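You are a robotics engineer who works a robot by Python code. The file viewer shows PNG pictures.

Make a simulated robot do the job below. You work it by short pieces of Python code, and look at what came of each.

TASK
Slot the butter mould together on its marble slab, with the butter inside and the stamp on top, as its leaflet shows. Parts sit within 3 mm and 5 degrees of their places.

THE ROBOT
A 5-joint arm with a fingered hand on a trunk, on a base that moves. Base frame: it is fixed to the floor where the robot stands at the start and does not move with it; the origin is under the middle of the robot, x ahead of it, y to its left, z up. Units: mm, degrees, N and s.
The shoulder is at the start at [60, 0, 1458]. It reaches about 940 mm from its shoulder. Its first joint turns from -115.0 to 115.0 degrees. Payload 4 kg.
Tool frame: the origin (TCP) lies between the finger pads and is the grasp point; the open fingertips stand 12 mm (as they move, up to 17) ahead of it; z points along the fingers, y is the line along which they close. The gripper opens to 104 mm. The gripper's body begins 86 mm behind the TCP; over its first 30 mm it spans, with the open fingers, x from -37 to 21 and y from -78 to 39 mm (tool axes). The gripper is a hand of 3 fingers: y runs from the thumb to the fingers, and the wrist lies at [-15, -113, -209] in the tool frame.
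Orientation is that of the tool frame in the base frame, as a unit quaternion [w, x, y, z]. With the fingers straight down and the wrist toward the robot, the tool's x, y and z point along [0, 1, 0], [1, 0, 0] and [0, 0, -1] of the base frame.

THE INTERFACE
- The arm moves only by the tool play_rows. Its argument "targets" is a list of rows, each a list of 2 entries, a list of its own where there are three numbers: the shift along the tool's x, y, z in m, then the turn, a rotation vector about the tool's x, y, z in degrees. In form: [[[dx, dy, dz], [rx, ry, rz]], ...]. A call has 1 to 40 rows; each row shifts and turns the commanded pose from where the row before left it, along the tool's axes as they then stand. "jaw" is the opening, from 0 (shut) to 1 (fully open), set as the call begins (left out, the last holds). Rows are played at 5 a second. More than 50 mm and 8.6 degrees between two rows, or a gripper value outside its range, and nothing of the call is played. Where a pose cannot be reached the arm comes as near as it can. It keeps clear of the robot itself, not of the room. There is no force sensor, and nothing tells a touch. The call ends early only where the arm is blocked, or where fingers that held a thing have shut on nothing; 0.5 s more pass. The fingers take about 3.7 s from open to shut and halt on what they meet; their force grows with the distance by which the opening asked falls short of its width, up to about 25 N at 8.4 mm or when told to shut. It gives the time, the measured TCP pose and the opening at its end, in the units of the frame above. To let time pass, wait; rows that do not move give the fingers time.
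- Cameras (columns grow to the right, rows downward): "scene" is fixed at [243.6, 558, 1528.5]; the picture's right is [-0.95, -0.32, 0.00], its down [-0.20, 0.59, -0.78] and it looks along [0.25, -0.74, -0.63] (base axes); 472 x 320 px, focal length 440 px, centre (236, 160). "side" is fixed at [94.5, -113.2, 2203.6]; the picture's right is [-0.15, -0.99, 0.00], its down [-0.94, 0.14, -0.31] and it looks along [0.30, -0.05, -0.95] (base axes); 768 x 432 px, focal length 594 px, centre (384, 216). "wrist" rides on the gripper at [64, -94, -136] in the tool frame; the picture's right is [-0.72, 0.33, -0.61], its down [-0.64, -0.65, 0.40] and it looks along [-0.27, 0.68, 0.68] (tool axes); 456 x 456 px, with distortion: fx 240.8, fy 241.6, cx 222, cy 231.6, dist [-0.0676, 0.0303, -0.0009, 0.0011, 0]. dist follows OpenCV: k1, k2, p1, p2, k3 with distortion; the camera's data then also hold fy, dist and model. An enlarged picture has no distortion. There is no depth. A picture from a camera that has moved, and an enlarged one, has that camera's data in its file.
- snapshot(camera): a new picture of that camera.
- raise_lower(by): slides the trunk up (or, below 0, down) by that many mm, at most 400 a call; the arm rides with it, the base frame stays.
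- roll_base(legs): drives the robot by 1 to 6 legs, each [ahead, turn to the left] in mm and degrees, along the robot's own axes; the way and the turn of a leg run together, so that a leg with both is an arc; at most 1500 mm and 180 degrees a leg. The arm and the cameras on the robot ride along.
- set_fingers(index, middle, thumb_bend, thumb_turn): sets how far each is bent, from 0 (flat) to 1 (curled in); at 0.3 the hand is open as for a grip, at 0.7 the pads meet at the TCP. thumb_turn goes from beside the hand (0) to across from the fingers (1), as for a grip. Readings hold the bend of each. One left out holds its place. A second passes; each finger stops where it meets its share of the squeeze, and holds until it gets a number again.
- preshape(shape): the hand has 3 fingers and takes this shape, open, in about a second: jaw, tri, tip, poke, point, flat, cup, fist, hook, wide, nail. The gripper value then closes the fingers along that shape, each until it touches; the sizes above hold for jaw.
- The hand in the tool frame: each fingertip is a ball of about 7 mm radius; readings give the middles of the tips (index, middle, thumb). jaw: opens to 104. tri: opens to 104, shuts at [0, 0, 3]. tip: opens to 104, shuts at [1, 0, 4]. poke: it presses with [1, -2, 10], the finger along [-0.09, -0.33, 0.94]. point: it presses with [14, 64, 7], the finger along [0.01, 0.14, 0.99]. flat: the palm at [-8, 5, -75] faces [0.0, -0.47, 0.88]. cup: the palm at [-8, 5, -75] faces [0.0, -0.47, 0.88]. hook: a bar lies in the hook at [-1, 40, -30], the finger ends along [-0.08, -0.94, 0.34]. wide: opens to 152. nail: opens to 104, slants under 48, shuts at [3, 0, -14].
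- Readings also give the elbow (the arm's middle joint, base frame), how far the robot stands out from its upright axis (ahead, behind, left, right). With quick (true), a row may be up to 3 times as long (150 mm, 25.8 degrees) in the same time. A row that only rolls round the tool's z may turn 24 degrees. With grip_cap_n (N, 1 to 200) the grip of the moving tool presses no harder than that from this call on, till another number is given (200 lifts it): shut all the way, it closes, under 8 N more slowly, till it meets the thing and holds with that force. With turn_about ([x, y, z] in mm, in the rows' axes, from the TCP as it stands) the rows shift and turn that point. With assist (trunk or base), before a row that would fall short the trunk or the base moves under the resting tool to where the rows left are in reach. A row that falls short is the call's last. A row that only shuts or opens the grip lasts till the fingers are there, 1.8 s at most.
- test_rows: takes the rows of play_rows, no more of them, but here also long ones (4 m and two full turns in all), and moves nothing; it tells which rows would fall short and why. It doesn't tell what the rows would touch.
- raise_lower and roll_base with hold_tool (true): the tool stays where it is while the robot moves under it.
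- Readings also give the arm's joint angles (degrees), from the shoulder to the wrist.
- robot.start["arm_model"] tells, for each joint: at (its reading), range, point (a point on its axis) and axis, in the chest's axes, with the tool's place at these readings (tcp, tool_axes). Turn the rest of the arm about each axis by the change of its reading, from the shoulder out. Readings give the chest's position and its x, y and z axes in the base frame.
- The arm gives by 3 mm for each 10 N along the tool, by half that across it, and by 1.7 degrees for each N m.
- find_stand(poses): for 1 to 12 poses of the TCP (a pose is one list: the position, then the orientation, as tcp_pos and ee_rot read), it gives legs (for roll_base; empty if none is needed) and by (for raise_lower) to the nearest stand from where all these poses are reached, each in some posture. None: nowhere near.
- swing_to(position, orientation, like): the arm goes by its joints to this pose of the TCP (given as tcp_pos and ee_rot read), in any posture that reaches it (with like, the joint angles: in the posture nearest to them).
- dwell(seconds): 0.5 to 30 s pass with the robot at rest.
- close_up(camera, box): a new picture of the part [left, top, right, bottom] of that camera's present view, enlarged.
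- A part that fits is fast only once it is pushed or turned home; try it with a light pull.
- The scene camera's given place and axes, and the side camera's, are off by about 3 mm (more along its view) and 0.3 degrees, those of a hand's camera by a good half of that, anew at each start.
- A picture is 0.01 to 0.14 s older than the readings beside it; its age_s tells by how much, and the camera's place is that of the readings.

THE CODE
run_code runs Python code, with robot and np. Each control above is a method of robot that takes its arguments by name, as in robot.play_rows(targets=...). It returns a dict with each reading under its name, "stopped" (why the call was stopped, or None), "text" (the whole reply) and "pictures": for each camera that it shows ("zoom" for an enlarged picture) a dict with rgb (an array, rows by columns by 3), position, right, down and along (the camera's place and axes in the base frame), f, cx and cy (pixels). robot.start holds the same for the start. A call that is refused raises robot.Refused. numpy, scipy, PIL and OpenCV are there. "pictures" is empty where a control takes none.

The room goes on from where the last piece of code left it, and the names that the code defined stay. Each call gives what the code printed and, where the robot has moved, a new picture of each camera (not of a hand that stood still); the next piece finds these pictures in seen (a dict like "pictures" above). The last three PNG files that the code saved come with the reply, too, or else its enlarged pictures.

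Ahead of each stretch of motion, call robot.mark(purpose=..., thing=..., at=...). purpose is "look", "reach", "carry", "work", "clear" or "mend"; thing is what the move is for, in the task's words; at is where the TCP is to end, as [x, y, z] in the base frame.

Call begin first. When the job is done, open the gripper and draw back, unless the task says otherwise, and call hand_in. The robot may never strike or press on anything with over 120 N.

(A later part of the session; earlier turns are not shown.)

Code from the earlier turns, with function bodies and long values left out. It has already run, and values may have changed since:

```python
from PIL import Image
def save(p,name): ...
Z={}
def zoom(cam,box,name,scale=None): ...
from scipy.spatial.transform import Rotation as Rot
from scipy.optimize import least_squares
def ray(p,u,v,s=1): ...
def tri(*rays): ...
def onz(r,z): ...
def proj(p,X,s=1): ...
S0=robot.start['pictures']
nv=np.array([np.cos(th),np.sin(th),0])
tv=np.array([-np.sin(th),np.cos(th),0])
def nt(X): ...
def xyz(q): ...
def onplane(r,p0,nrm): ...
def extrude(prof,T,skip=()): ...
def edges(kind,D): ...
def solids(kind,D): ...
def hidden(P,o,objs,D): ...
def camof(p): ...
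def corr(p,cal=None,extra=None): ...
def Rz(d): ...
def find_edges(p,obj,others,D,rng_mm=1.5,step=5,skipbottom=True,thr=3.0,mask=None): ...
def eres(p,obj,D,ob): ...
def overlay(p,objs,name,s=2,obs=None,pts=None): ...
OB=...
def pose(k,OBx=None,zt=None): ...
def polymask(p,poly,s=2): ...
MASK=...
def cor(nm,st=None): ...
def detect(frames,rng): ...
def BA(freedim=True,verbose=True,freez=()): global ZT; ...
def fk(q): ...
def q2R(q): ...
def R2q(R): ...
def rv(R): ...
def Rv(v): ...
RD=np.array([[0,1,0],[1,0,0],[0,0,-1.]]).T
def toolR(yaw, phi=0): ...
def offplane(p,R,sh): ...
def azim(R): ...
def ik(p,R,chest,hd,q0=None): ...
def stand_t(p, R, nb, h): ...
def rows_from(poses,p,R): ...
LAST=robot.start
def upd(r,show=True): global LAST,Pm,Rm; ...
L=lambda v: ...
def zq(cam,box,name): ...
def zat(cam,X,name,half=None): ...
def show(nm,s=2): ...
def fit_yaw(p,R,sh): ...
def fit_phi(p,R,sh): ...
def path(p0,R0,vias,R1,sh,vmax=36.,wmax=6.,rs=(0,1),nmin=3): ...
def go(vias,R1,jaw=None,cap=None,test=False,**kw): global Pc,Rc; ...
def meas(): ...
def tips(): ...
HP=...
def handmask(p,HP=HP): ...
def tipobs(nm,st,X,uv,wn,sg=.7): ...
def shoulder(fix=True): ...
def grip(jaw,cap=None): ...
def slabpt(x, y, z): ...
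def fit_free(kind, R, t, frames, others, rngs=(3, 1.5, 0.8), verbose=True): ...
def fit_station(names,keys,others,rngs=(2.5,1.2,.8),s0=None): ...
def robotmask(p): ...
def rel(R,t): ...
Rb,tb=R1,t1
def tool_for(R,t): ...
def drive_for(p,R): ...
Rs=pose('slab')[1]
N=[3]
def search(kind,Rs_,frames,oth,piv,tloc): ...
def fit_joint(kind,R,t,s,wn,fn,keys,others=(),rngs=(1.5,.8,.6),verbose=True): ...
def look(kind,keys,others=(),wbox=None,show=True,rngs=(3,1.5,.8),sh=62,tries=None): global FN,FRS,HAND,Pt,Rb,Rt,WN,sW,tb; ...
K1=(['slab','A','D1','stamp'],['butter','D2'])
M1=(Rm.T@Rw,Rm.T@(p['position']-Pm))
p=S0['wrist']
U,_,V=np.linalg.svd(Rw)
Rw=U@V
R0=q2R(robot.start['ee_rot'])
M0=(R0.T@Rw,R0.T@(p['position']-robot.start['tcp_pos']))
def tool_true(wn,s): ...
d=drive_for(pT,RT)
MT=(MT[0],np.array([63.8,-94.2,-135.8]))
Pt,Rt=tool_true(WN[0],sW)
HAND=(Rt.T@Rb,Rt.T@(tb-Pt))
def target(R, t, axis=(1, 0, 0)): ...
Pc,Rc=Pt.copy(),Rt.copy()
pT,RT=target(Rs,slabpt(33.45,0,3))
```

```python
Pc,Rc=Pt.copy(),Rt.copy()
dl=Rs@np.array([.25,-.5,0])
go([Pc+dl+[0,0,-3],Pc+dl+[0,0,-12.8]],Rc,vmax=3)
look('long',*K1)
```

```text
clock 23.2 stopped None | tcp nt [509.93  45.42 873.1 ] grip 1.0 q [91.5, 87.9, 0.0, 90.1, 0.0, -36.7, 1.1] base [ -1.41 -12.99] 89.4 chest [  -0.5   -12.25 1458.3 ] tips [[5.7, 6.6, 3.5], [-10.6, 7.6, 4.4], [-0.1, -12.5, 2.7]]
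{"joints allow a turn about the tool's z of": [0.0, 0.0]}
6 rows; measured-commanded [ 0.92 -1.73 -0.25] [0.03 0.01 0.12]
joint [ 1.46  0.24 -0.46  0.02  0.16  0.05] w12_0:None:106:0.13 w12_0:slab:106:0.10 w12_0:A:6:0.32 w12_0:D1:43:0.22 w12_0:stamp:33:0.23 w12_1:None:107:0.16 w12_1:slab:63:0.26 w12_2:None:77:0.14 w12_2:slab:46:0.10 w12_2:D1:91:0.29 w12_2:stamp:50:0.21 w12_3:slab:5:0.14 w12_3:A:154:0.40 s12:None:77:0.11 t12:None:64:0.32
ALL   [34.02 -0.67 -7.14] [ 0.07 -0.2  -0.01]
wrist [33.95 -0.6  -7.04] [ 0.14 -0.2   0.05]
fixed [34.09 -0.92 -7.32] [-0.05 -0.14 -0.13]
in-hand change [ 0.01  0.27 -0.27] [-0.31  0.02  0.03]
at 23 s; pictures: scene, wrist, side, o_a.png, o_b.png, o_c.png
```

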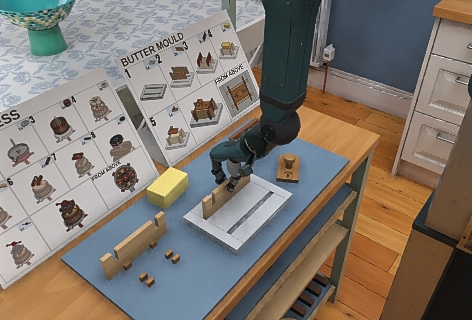

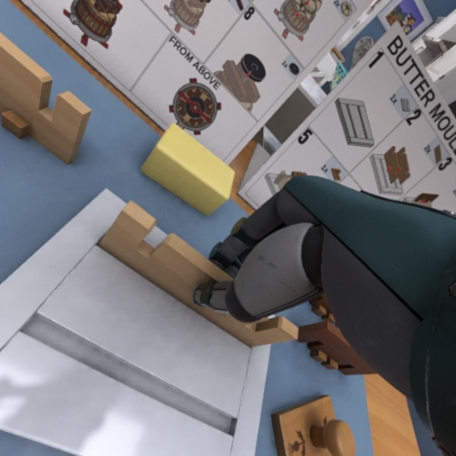

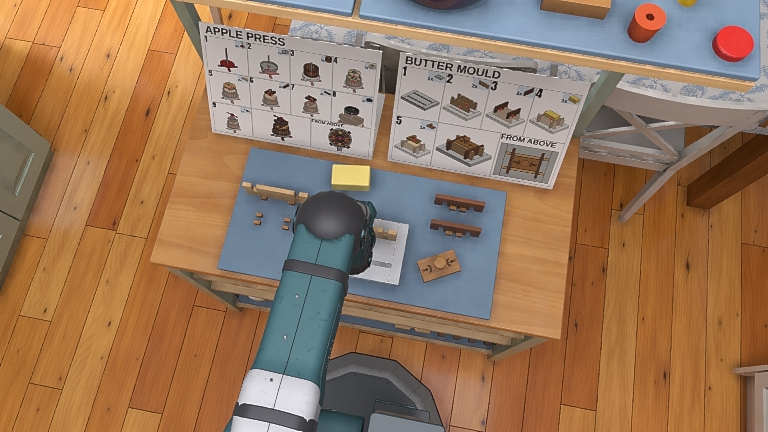

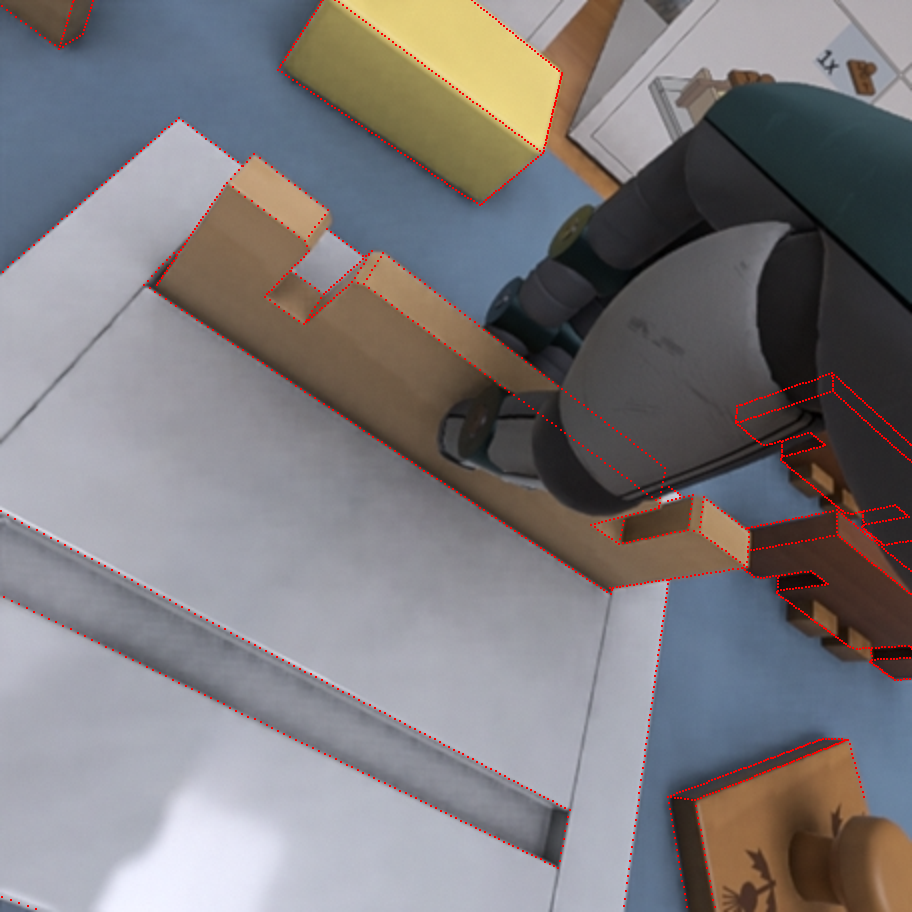

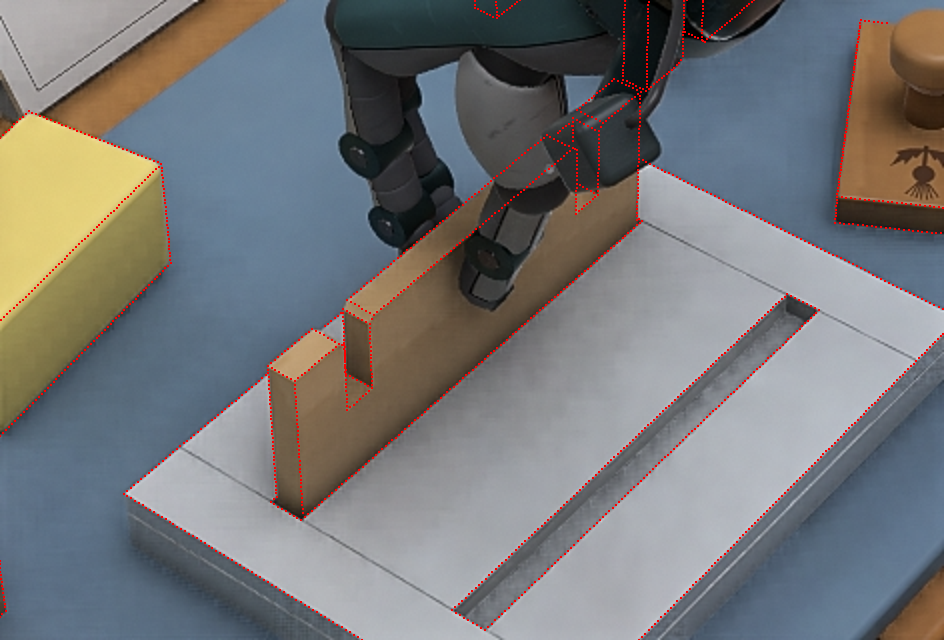

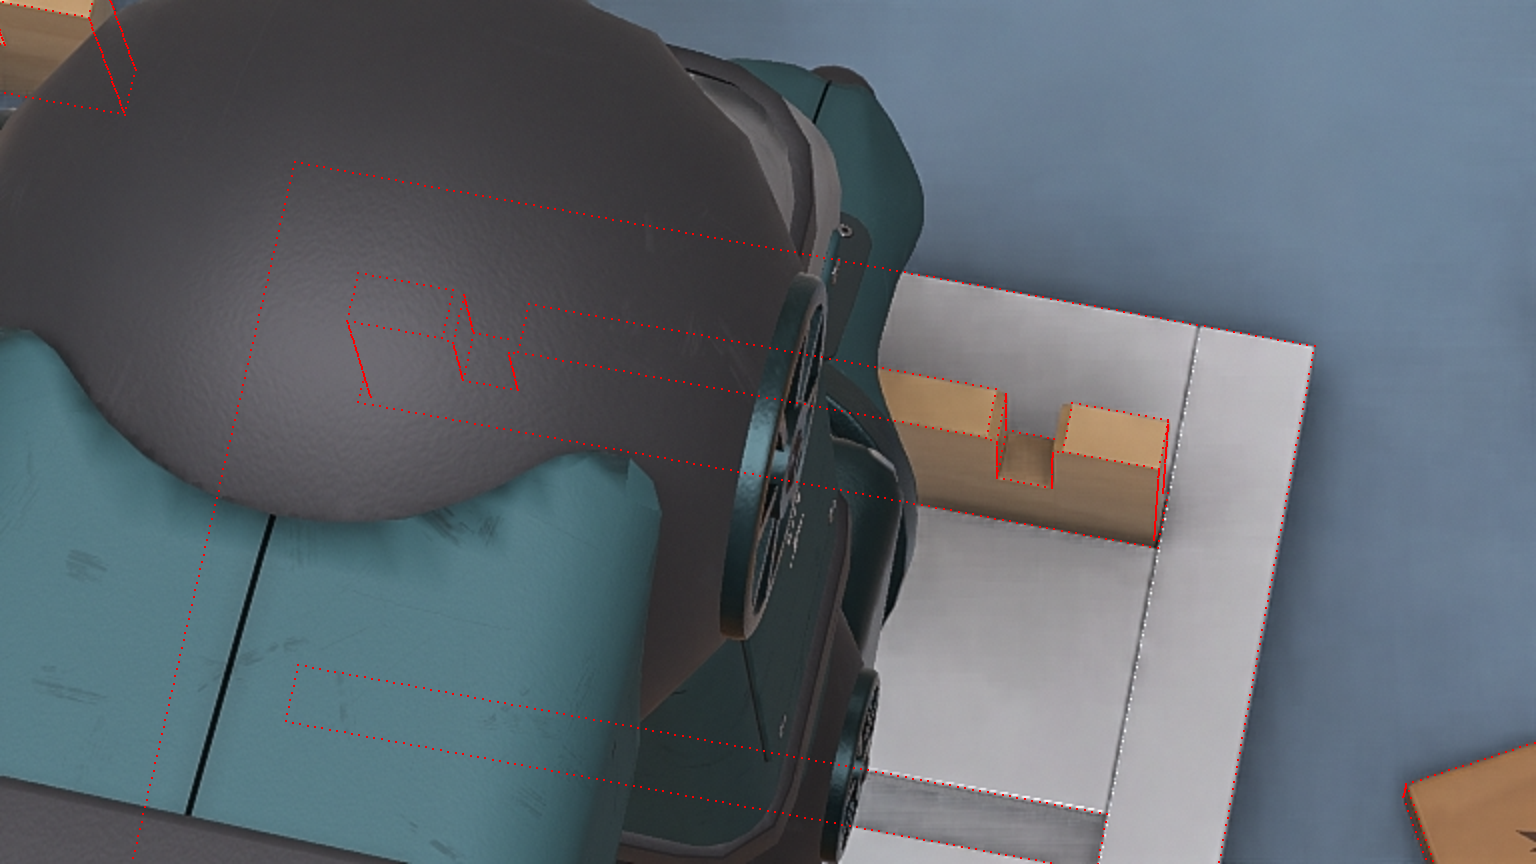

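```python
Pc,Rc=Pt+[0,0,-2.],Rt.copy()
pg=pose('A')[2]+[0,0,45.5]+1.0*nv;Rg=toolR(OB['A'][3]);d=drive_for(pg,Rg);hd=np.array(LAST['chest axes'][0])*[1,1,0]
ph=pg+[0,0,55]-d*hd
robot.mark(purpose='clear',thing='first long side board',at=L(ph))
grip(0.28)
go([Pc+[0,0,30],Pc+[0,0,46]+(ph-Pc)*[.15,.15,0],ph],fit_yaw(ph,Rg,shoulder())[0],vmax=16)
robot.mark(purpose='reach',thing='second long side board',at=L(pg))
upd(robot.roll_base(legs=[[float(drive_for(pg,Rg)),0]]))
def fixedfit(kind,R,t,others,tag,sh=62,show=True):
    zat('scene',t+[0,0,20],'s_'+tag,sh);zat('side',t+[0,0,20],'t_'+tag)
    ff=[(cor(n),robotmask(Z[n]),1) for n in('s_'+tag,'t_'+tag)];oth=[pose(k) for k in others]
    R,t=fit_free(kind,R,t,ff,oth,(2.5,1.2,.7));a,b=rel(R,t);print(tag,a,rv(b))
    if show:
        for (p,m,w),n in zip(ff,'bc'):overlay(p,oth+[(kind,R,t)],'o_'+n)
    return kind,R,t
FREE={}
_pose=pose
def pose(k,OBx=None,zt=None):
    return FREE[k] if k in FREE else _pose(k,OBx,zt)
FREE['LF']=fixedfit('long',Rb,tb,['slab'],'LF')
```

```text
clock 24.5 stopped None | tcp nt [509.54  45.61 872.7 ] grip 30.2 q [91.5, 88.2, 0.0, 89.9, 0.0, -36.7, 1.1] base [ -1.41 -12.99] 89.4 chest [   0.04  -12.27 1458.2 ] tips [[6.5, 22.2, 4.6], [-10.4, 22.2, 4.1], [0.4, -23.1, 3.3]]
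{"joints allow a turn about the tool's z of": [0.0, 0.0]}
clock 26.5 stopped None | tcp nt [564.58  59.37 911.8 ] grip 29.8 q [89.9, 83.2, 0.0, 85.1, 0.0, -25.4, 0.2] base [ -1.41 -12.99] 89.4 chest [   0.13  -12.24 1458.2 ] tips [[6.5, 22.2, 4.6], [-10.4, 22.2, 4.1], [0.3, -21.7, 3.1]]
{"joints allow a turn about the tool's z of": [0.0, 0.0]}
8 rows; measured-commanded [ 0.56  0.48 -1.34] [ 0.19 -0.13 -0.01]
clock 28.3 stopped None | tcp nt [565.45 268.49 912.7 ] grip 29.8 q [89.9, 83.2, 0.0, 85.1, 0.0, -25.4, 0.3] base [  2.28 201.14] 89.6 chest [   1.45  196.83 1458.4 ] tips [[6.5, 22.2, 4.6], [-10.4, 22.2, 4.1], [0.3, -21.7, 3.1]]
fit [(138, 0.11), (149, 0.21)]
LF [34.07 -0.84 -7.29] [ 0.01 -0.18 -0.03]
at 28 s; pictures: scene, wrist, side, o_b.png, o_c.png
```

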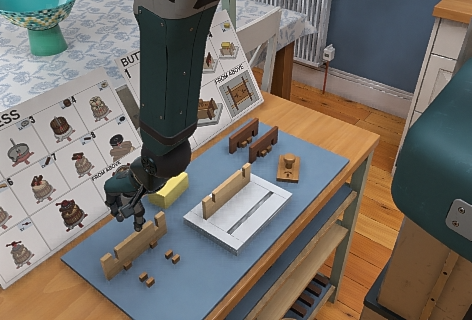

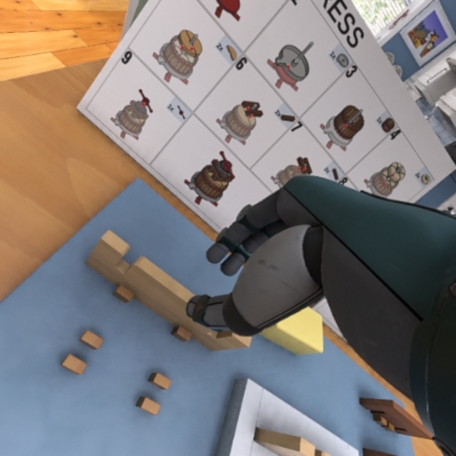

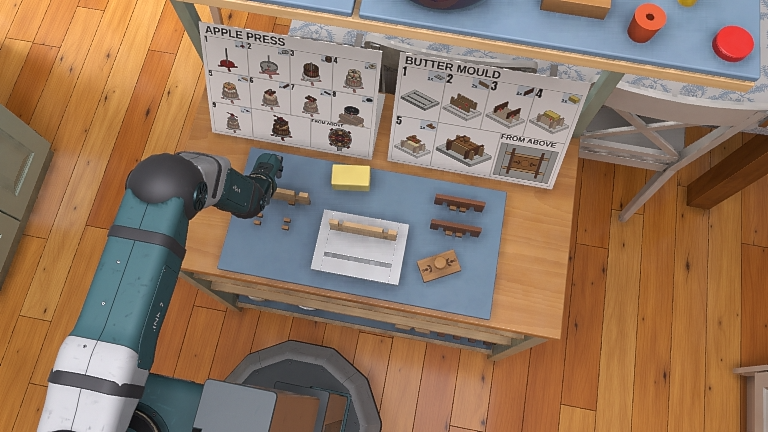

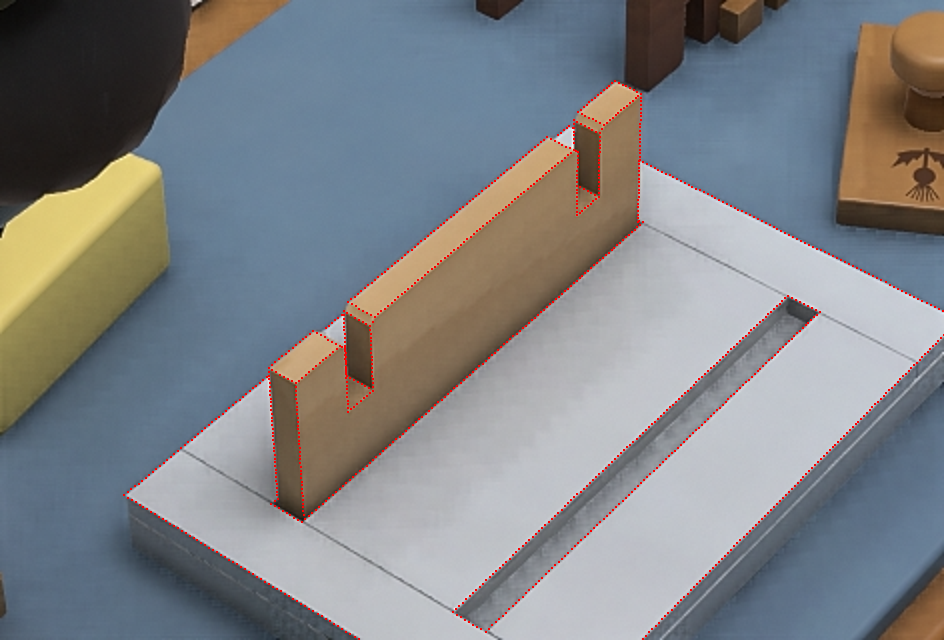

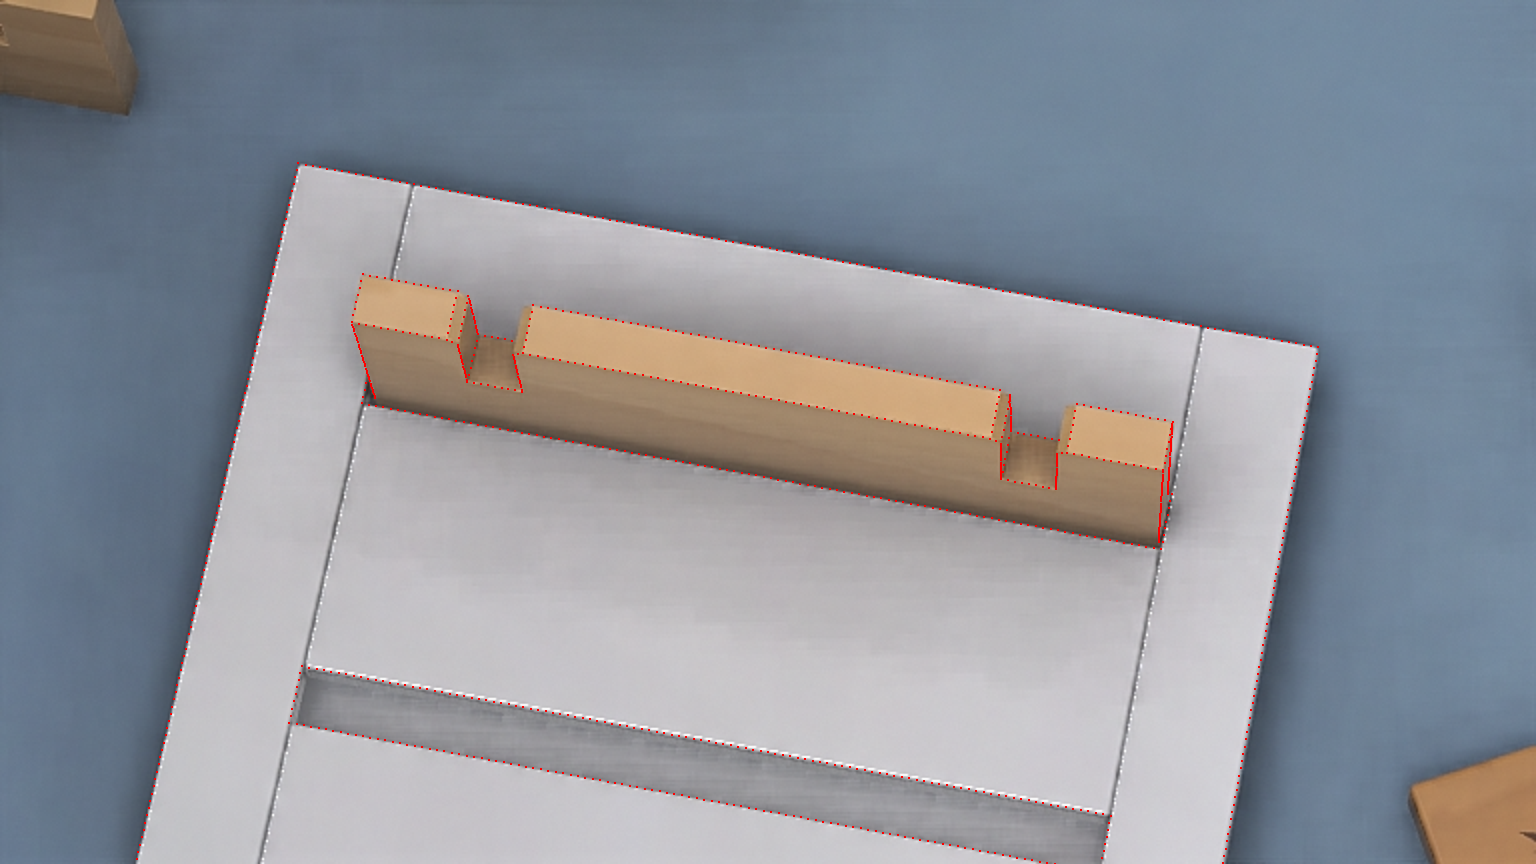

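```python
HAND_LONG=HAND;print(HAND[1],rv(HAND[0].T@RD.T))
def locate(keys,others=(),boxes=([40,130,300,390],[215,300,371,456])):
    global Pc,Rc,Pt,Rt
    N[0]+=1;wn=[]
    for j,b in enumerate(boxes):
        nm=f'w{N[0]}_{j}';zq('wrist',b,nm);MASK[nm]=handmask(Z[nm],HP);wn.append(nm)
    s=fit_station(wn,keys,[pose(k) for k in others],rngs=(3.5,2,1,.7));Pt,Rt=tool_true(wn[0],s);Pc,Rc=Pt.copy(),Rt.copy();print('true-read',nt(Pt-Pm),nt(rv(Rt@Rm.T)))
    return corr(Z[wn[0]],extra=s)
locate(['A','slab'],['LF'])
pg=pose('A')[2]+[0,0,45.5]+1.2*nv+1.5*tv;Rg,d=fit_phi(pg,toolR(OB['A'][3]),shoulder());print(d)
go([pg+[0,0,25],pg],Rg,vmax=20)
grip(0,18);print(LAST['bend'])
p=locate(['slab'],['LF','A']);overlay(p,[pose('A'),pose('slab'),pose('LF')],'o_a',pts=tips())
```

```text
[-1.94 -3.59 47.44] [ 0.53 -1.45 -2.41]
station [ 0.75 -0.1   0.15  0.11  0.06  0.15] [('w13_0', 'A', 90, 0.15), ('w13_0', 'slab', 5, 0.05), ('w13_1', 'A', 29, 0.34), ('w13_1', 'slab', 48, 0.11)]
true-read [ 0.63  1.09 -0.7 ] [-0.03  0.02 -0.05]
0.21862064276599294
clock 29.6 stopped None | tcp nt [566.39 271.89 858.7 ] grip 29.8 q [89.7, 92.4, 0.0, 75.3, 0.0, -24.7, 0.4] base [  2.22 201.01] 89.6 chest [   0.66  196.97 1458.7 ] tips [[6.5, 22.2, 4.6], [-10.4, 22.2, 4.1], [0.3, -21.7, 3.1]]
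{"joints allow a turn about the tool's z of": [0.0, 0.0]}
5 rows; measured-commanded [0.71 0.45 0.56] [-0.06  0.03 -0.03]
clock 31.2 stopped None | tcp nt [566.26 271.95 858.5 ] grip 5.1 q [89.7, 92.4, 0.0, 75.3, 0.0, -24.8, 0.4] base [  2.22 201.01] 89.6 chest [   0.59  197.16 1458.7 ] tips [[5.3, 9.1, 3.6], [-11.3, 8.8, 3.8], [-0.1, -10.0, 3.3]]
{"joints allow a turn about the tool's z of": [0.0, 0.0]}
[0.69, 0.69, 0.68, 1.0]
station [0.48 0.92 0.42 0.11 0.02 0.18] [('w14_0', 'slab', 2, 0.05), ('w14_1', 'slab', 34, 0.19)]
true-read [-0.34 -0.08  0.27] [ 0.27 -0.14 -0.12]
at 31 s; pictures: scene, wrist, side, o_a.png
```

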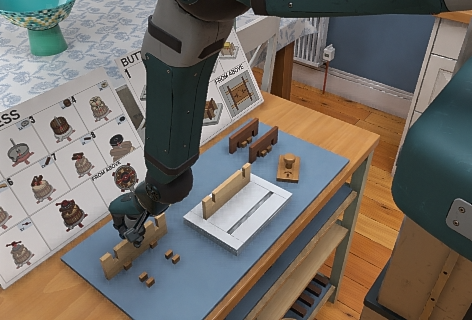

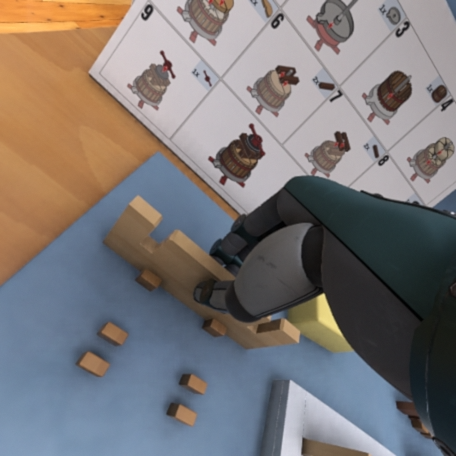

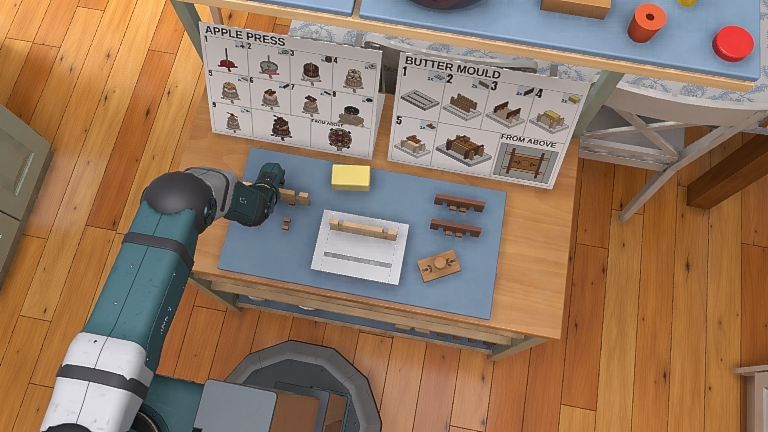

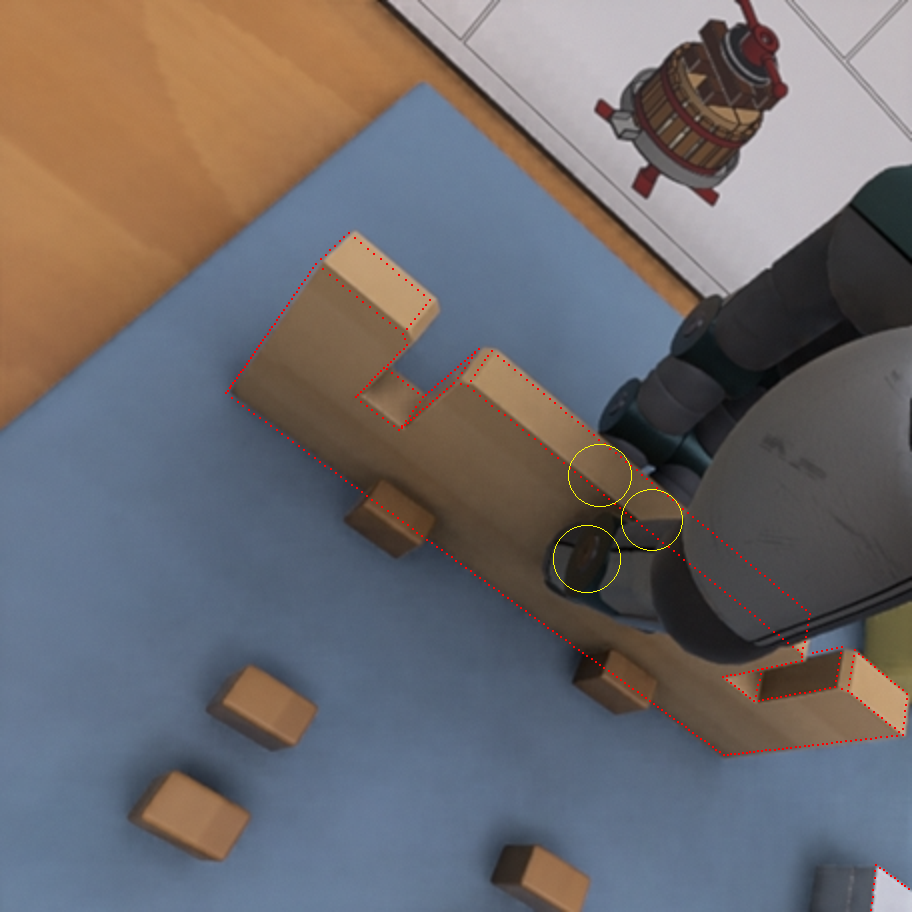

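```python
HAND=(Rt.T@pose('A')[1],Rt.T@(pose('A')[2]-Pt))
pT,RT=tool_for(Rs,slabpt(-33.45,-.7,-7.2))
robot.mark(purpose='carry',thing='second long side board',at=L(pT))
pe=Pc+[0,0,42]+(nt(pT)[0]+3-nt(Pc)[0])*nv
go([Pc+[0,0,24],Pc+[0,0,46],pe+[0,0,4]+40*nv,pe],fit_yaw(pe,Rc,shoulder())[0],vmax=15)
upd(robot.dwell(seconds=1.0));print(LAST['bend'])
K2=(['slab','LF','D1','stamp'],['butter','D2'])
TR=[(0,0,0),(0,0,3),(0,0,-3),(0,0,-7),(0,0,-11)]
look('long',*K2,tries=TR)
pT,RT=tool_for(Rs,slabpt(-33.45,-.7,0));print(drive_for(pT,RT))
```

```text
clock 34.2 stopped None | tcp nt [442.43 270.87 901.6 ] grip 2.2 q [89.8, 82.3, 0.0, 106.1, 0.0, -45.5, 0.3] base [  2.22 201.01] 89.6 chest [   0.56  197.26 1458.7 ] tips [[5.9, 8.4, 3.9], [-10.8, 7.7, 3.9], [0.1, -11.2, 2.9]]
{"joints allow a turn about the tool's z of": [0.0, 0.0]}
13 rows; measured-commanded [-1.61 -1.    0.83] [-0.27  0.14  0.13]
clock 35.2 stopped None | tcp nt [442.78 270.78 901.7 ] grip 2.2 q [89.8, 82.3, 0.0, 106.0, 0.0, -45.4, 0.3] base [  2.22 201.01] 89.6 chest [   0.59  197.16 1458.7 ] tips [[5.9, 8.4, 3.9], [-10.8, 7.7, 3.9], [0.1, -11.2, 2.9]]
[0.69, 0.69, 0.68, 1.0]
score 328
joint [ 1.08 -0.56  0.77  0.05  0.09  0.13] w15_0:None:139:0.12 w15_0:slab:94:0.09 w15_0:LF:39:0.25 w15_1:None:123:0.11 w15_2:None:91:0.17 w15_2:slab:123:0.11 w15_2:LF:95:0.25 w15_2:stamp:1:0.76 s15:None:138:0.15 t15:None:86:0.13
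ALL   [-34.67 226.79  12.57] [ 3.85  2.21 -1.36]
wrist [-34.68 226.8   12.59] [ 3.87  2.21 -1.34]
fixed [-34.67 226.79  12.51] [ 3.85  2.23 -1.38]
in-hand change [ 2.81 -2.36  8.31] [2.16 4.05 1.29]
-190.32153833926117
at 35 s; pictures: scene, wrist, side, o_a.png, o_b.png, o_c.png
```

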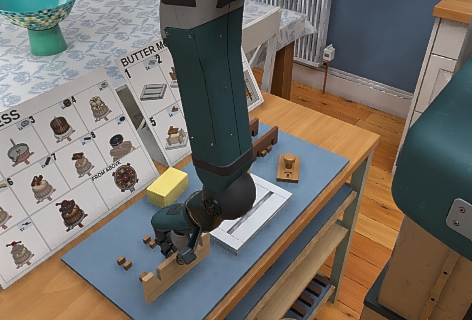

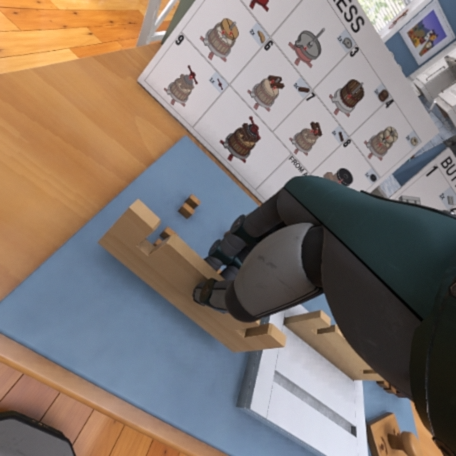

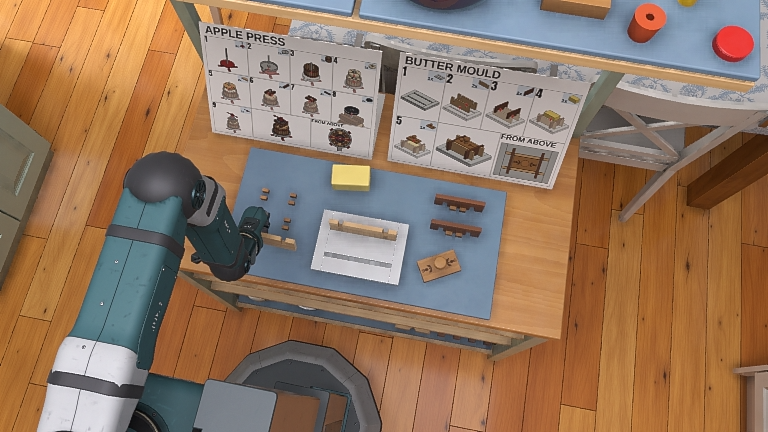

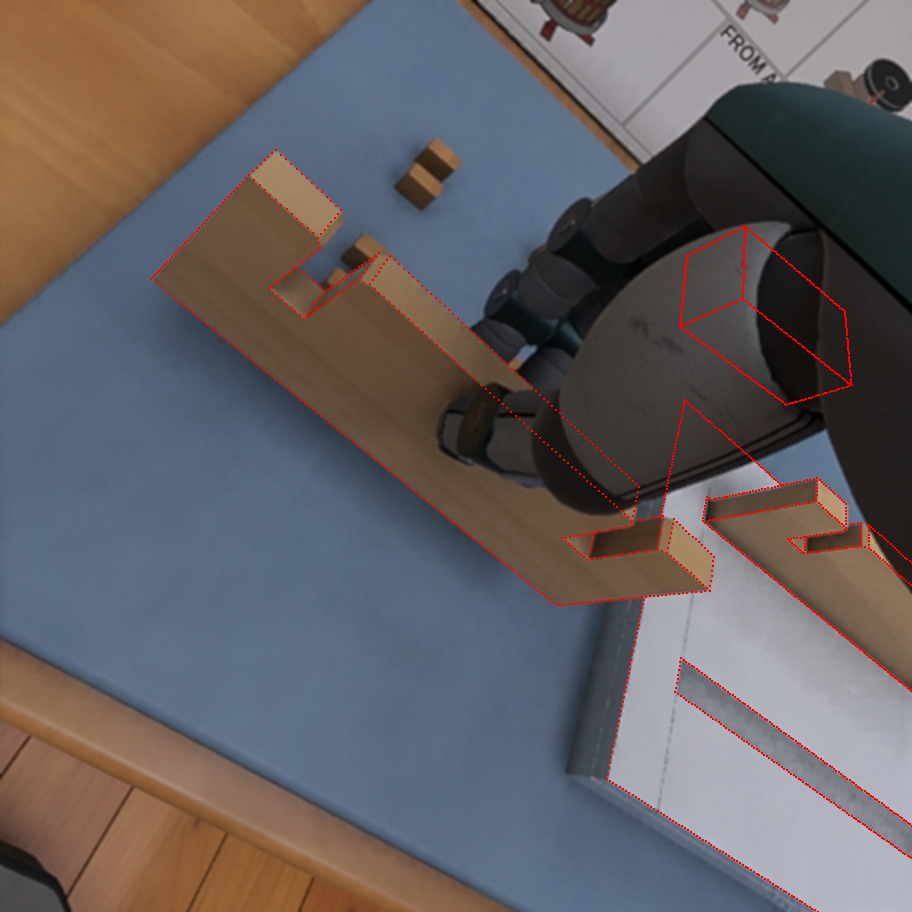

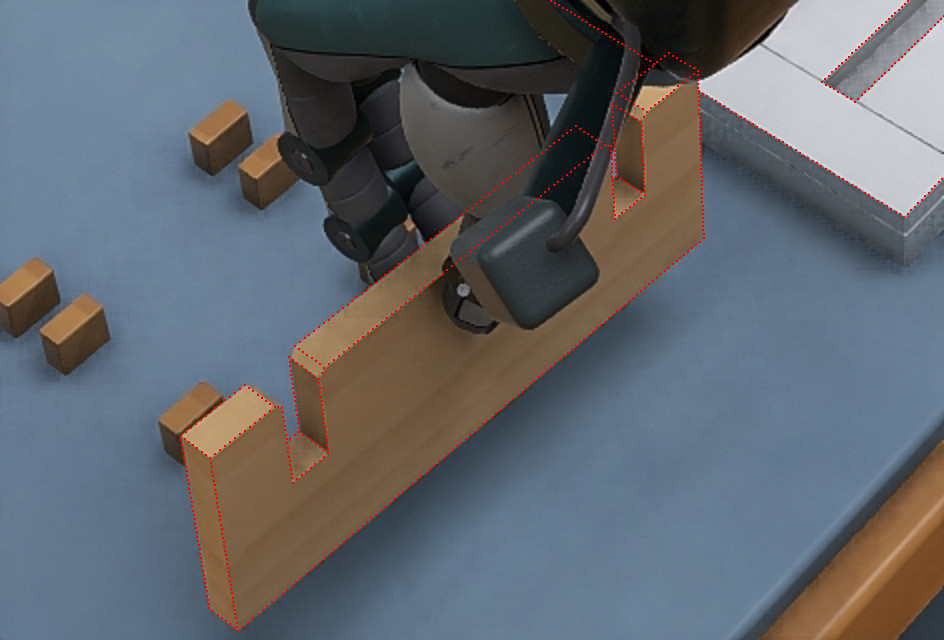

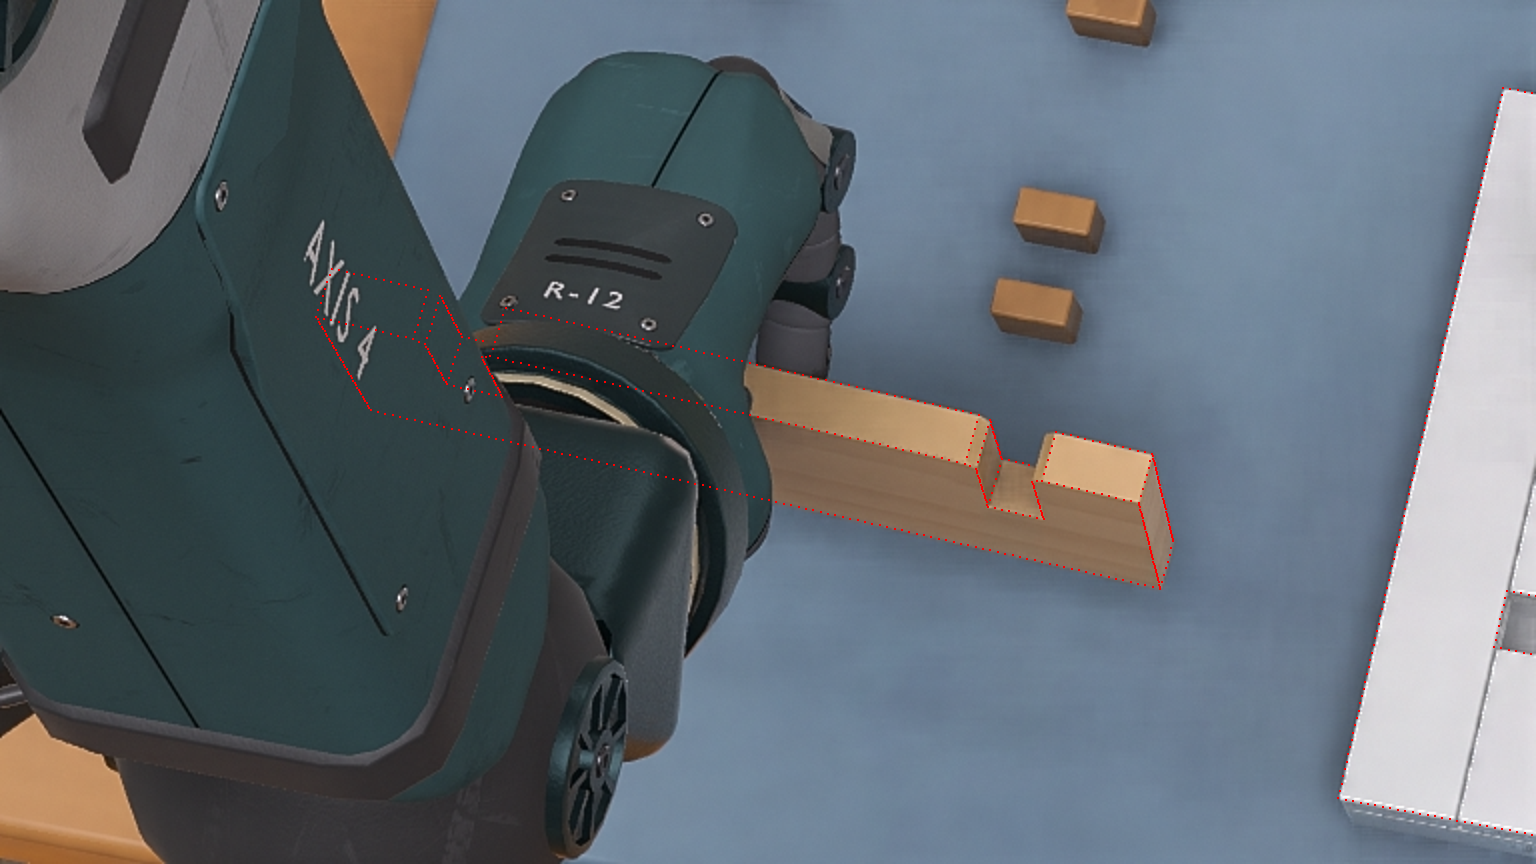

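```python
Pc,Rc=Pt.copy(),Rt.copy()
pT,RT=tool_for(Rs,slabpt(-33.45,-.7,16));d=drive_for(pT,RT);hd=np.array(LAST['chest axes'][0])*[1,1,0]
pe=pT-d*hd
go([(Pc+pe)/2+[0,0,2],pe],fit_yaw(pe,RT,shoulder())[0],vmax=12,wmax=2)
look('long',*K2,tries=TR,show=False)
pT,RT=tool_for(Rs,slabpt(-33.45,-.7,0));print(drive_for(pT,RT),HAND[1])
Image.new('RGB',(8,8)).save('x.png')
```

```text
clock 36.7 stopped None | tcp nt [441.62 238.82 904.6 ] grip 2.2 q [93.5, 82.2, 0.0, 107.1, 0.0, -48.5, -6.0] base [  2.22 201.01] 89.6 chest [   0.69  197.19 1458.7 ] tips [[5.9, 8.4, 3.9], [-10.8, 7.7, 3.9], [0.1, -11.2, 2.9]]
{"joints allow a turn about the tool's z of": [0.0, 0.0]}
5 rows; measured-commanded [-1.22  0.12  0.31] [-0.08  0.39  0.38]
score 293
joint [ 0.99 -0.31  0.54 -0.   -0.02  0.01] w16_0:None:139:0.12 w16_0:slab:108:0.12 w16_0:LF:61:0.14 w16_0:stamp:11:0.43 w16_1:None:121:0.14 w16_2:None:91:0.19 w16_2:slab:111:0.12 w16_2:LF:127:0.18 w16_2:D1:16:0.18 w16_2:stamp:34:0.27 s16:None:103:0.14 t16:None:75:0.15
ALL   [-33.08 190.31  16.44] [ 0.01  0.32 -0.13]
wrist [-33.09 190.31  16.45] [ 0.02  0.32 -0.11]
fixed [-33.09 190.33  16.36] [ 0.04  0.34 -0.16]
in-hand change [ 0.11 -0.08 -0.08] [ 0.04  0.12 -0.03]
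-188.86494739031184 [ 0.69 -4.02 54.35]
at 37 s; pictures: scene, wrist, side, x.png
```

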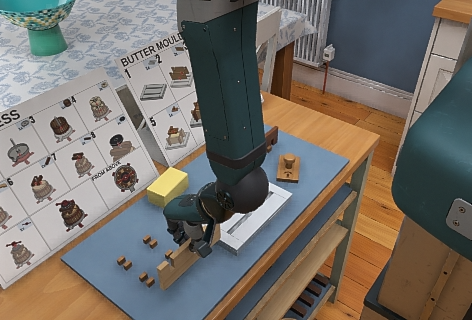

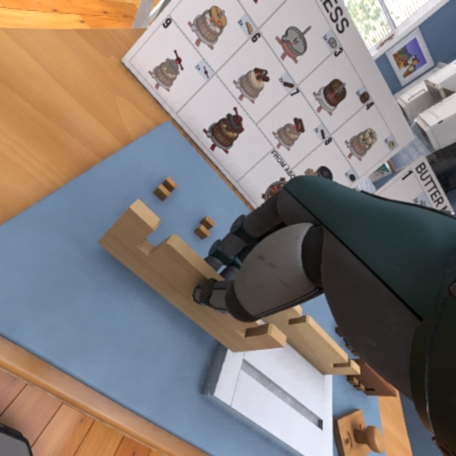

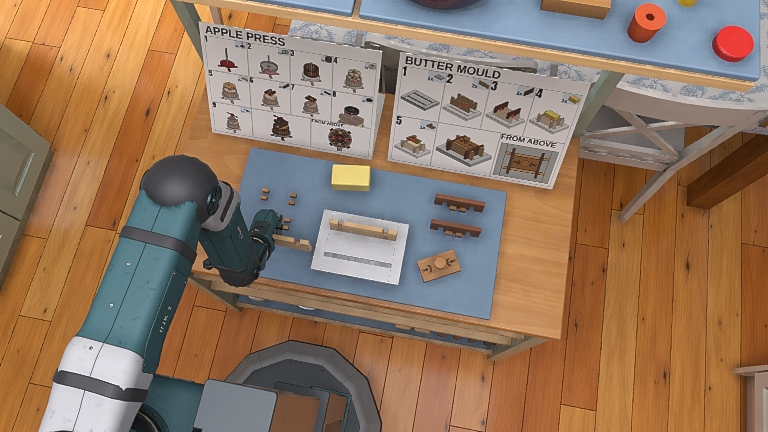

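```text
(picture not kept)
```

```python
upd(robot.roll_base(legs=[[-191,0]]));upd(robot.dwell(seconds=0.5),False)
look('long',*K2,tries=TR,show=False)
pT,RT=tool_for(Rs,slabpt(-33.45,-.7,0));print(drive_for(pT,RT),HAND[1])
Image.new('RGB',(8,8)).save('x.png')
```

```text
clock 38.6 stopped None | tcp nt [440.99  45.14 905.9 ] grip 2.1 q [93.5, 82.3, 0.0, 107.0, 0.0, -48.5, -5.9] base [2.52 5.22] 89.5 chest [  -0.82    6.6  1458.9 ] tips [[6.5, 7.3, 4.5], [-10.8, 7.7, 3.9], [0.1, -11.2, 2.9]]
score 262
joint [-0.14  0.3   1.5   0.04  0.09  0.02] w17_0:None:152:0.14 w17_0:slab:89:0.11 w17_0:LF:51:0.17 w17_0:D1:41:0.16 w17_0:stamp:42:0.16 w17_1:None:146:0.18 w17_1:slab:70:0.16 w17_1:LF:61:0.17 w17_2:None:89:0.21 w17_2:slab:25:0.09 w17_2:D1:65:0.13 w17_2:stamp:74:0.17 w17_3:slab:16:0.15 w17_3:LF:31:0.21 s17:None:83:0.18 t17:None:75:0.40
ALL   [-33.74  -0.95  16.38] [ 1.06 -0.02  1.53]
wrist [-33.81  -0.91  16.48] [ 1.09 -0.02  1.57]
fixed [-33.48  -1.22  15.98] [ 0.98 -0.1   1.43]
in-hand change [ 1.24  0.18 -0.1 ] [-0.45  1.1  -1.73]
26.49043171888286 [ 1.94 -3.84 54.25]
at 39 s; pictures: scene, wrist, side, x.png
```

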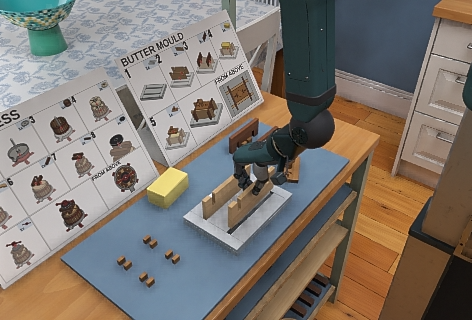

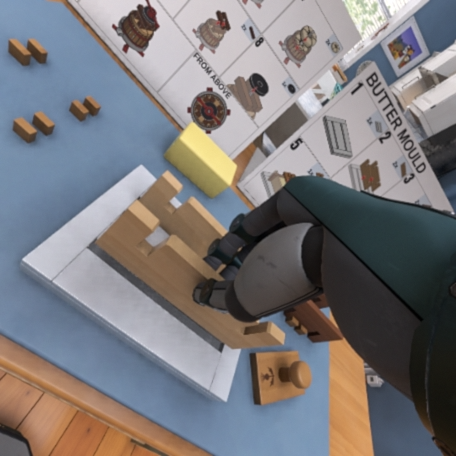

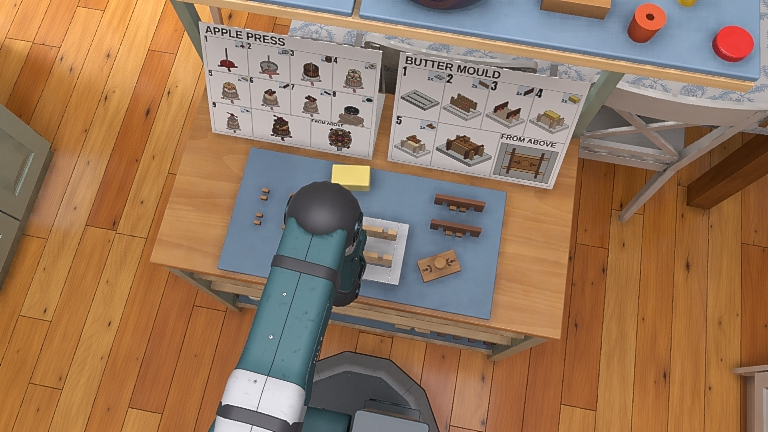

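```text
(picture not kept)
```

```python
Pc,Rc=Pt.copy(),Rt.copy()
pT,RT=target(Rs,slabpt(-33.45,-.5,5.5))
go([pT],RT,vmax=6,wmax=1.2)
look('long',*K2,tries=TR[:3])
```

```text
left-over turn 2.13
clock 40.1 stopped None | tcp nt [441.47  46.47 894.7 ] grip 3.0 q [93.7, 84.2, 0.0, 105.1, 0.0, -48.5, -4.5] base [2.49 5.31] 89.5 chest [  -0.09    6.64 1457.9 ] tips [[6.5, 7.3, 4.5], [-10.8, 7.7, 3.9], [0.1, -11.2, 2.9]]
{"joints allow a turn about the tool's z of": [0.0, 0.0]}
4 rows; measured-commanded [-0.07  0.25  1.  ] [-0.11 -0.04  0.43]
score 253
joint [ 0.57 -0.72  0.61 -0.01  0.06  0.04] w18_0:None:151:0.12 w18_0:slab:93:0.12 w18_0:LF:54:0.19 w18_0:D1:24:0.22 w18_0:stamp:42:0.13 w18_1:None:150:0.17 w18_1:slab:64:0.22 w18_1:LF:58:0.18 w18_2:None:90:0.18 w18_2:slab:24:0.11 w18_2:D1:35:0.20 w18_2:stamp:74:0.16 w18_3:slab:19:0.16 w18_3:LF:37:0.27 s18:None:83:0.24 t18:None:65:0.33
ALL   [-33.02  -0.95   6.  ] [ 1.87 -0.19  0.18]
wrist [-33.1   -0.9    6.14] [ 1.93 -0.21  0.24]
fixed [-32.79  -1.26   5.56] [ 1.71 -0.22  0.07]
in-hand change [ 0.02 -0.03 -0.07] [-0.02 -0.04  0.02]
at 40 s; pictures: scene, wrist, side, o_a.png, o_b.png, o_c.png
```

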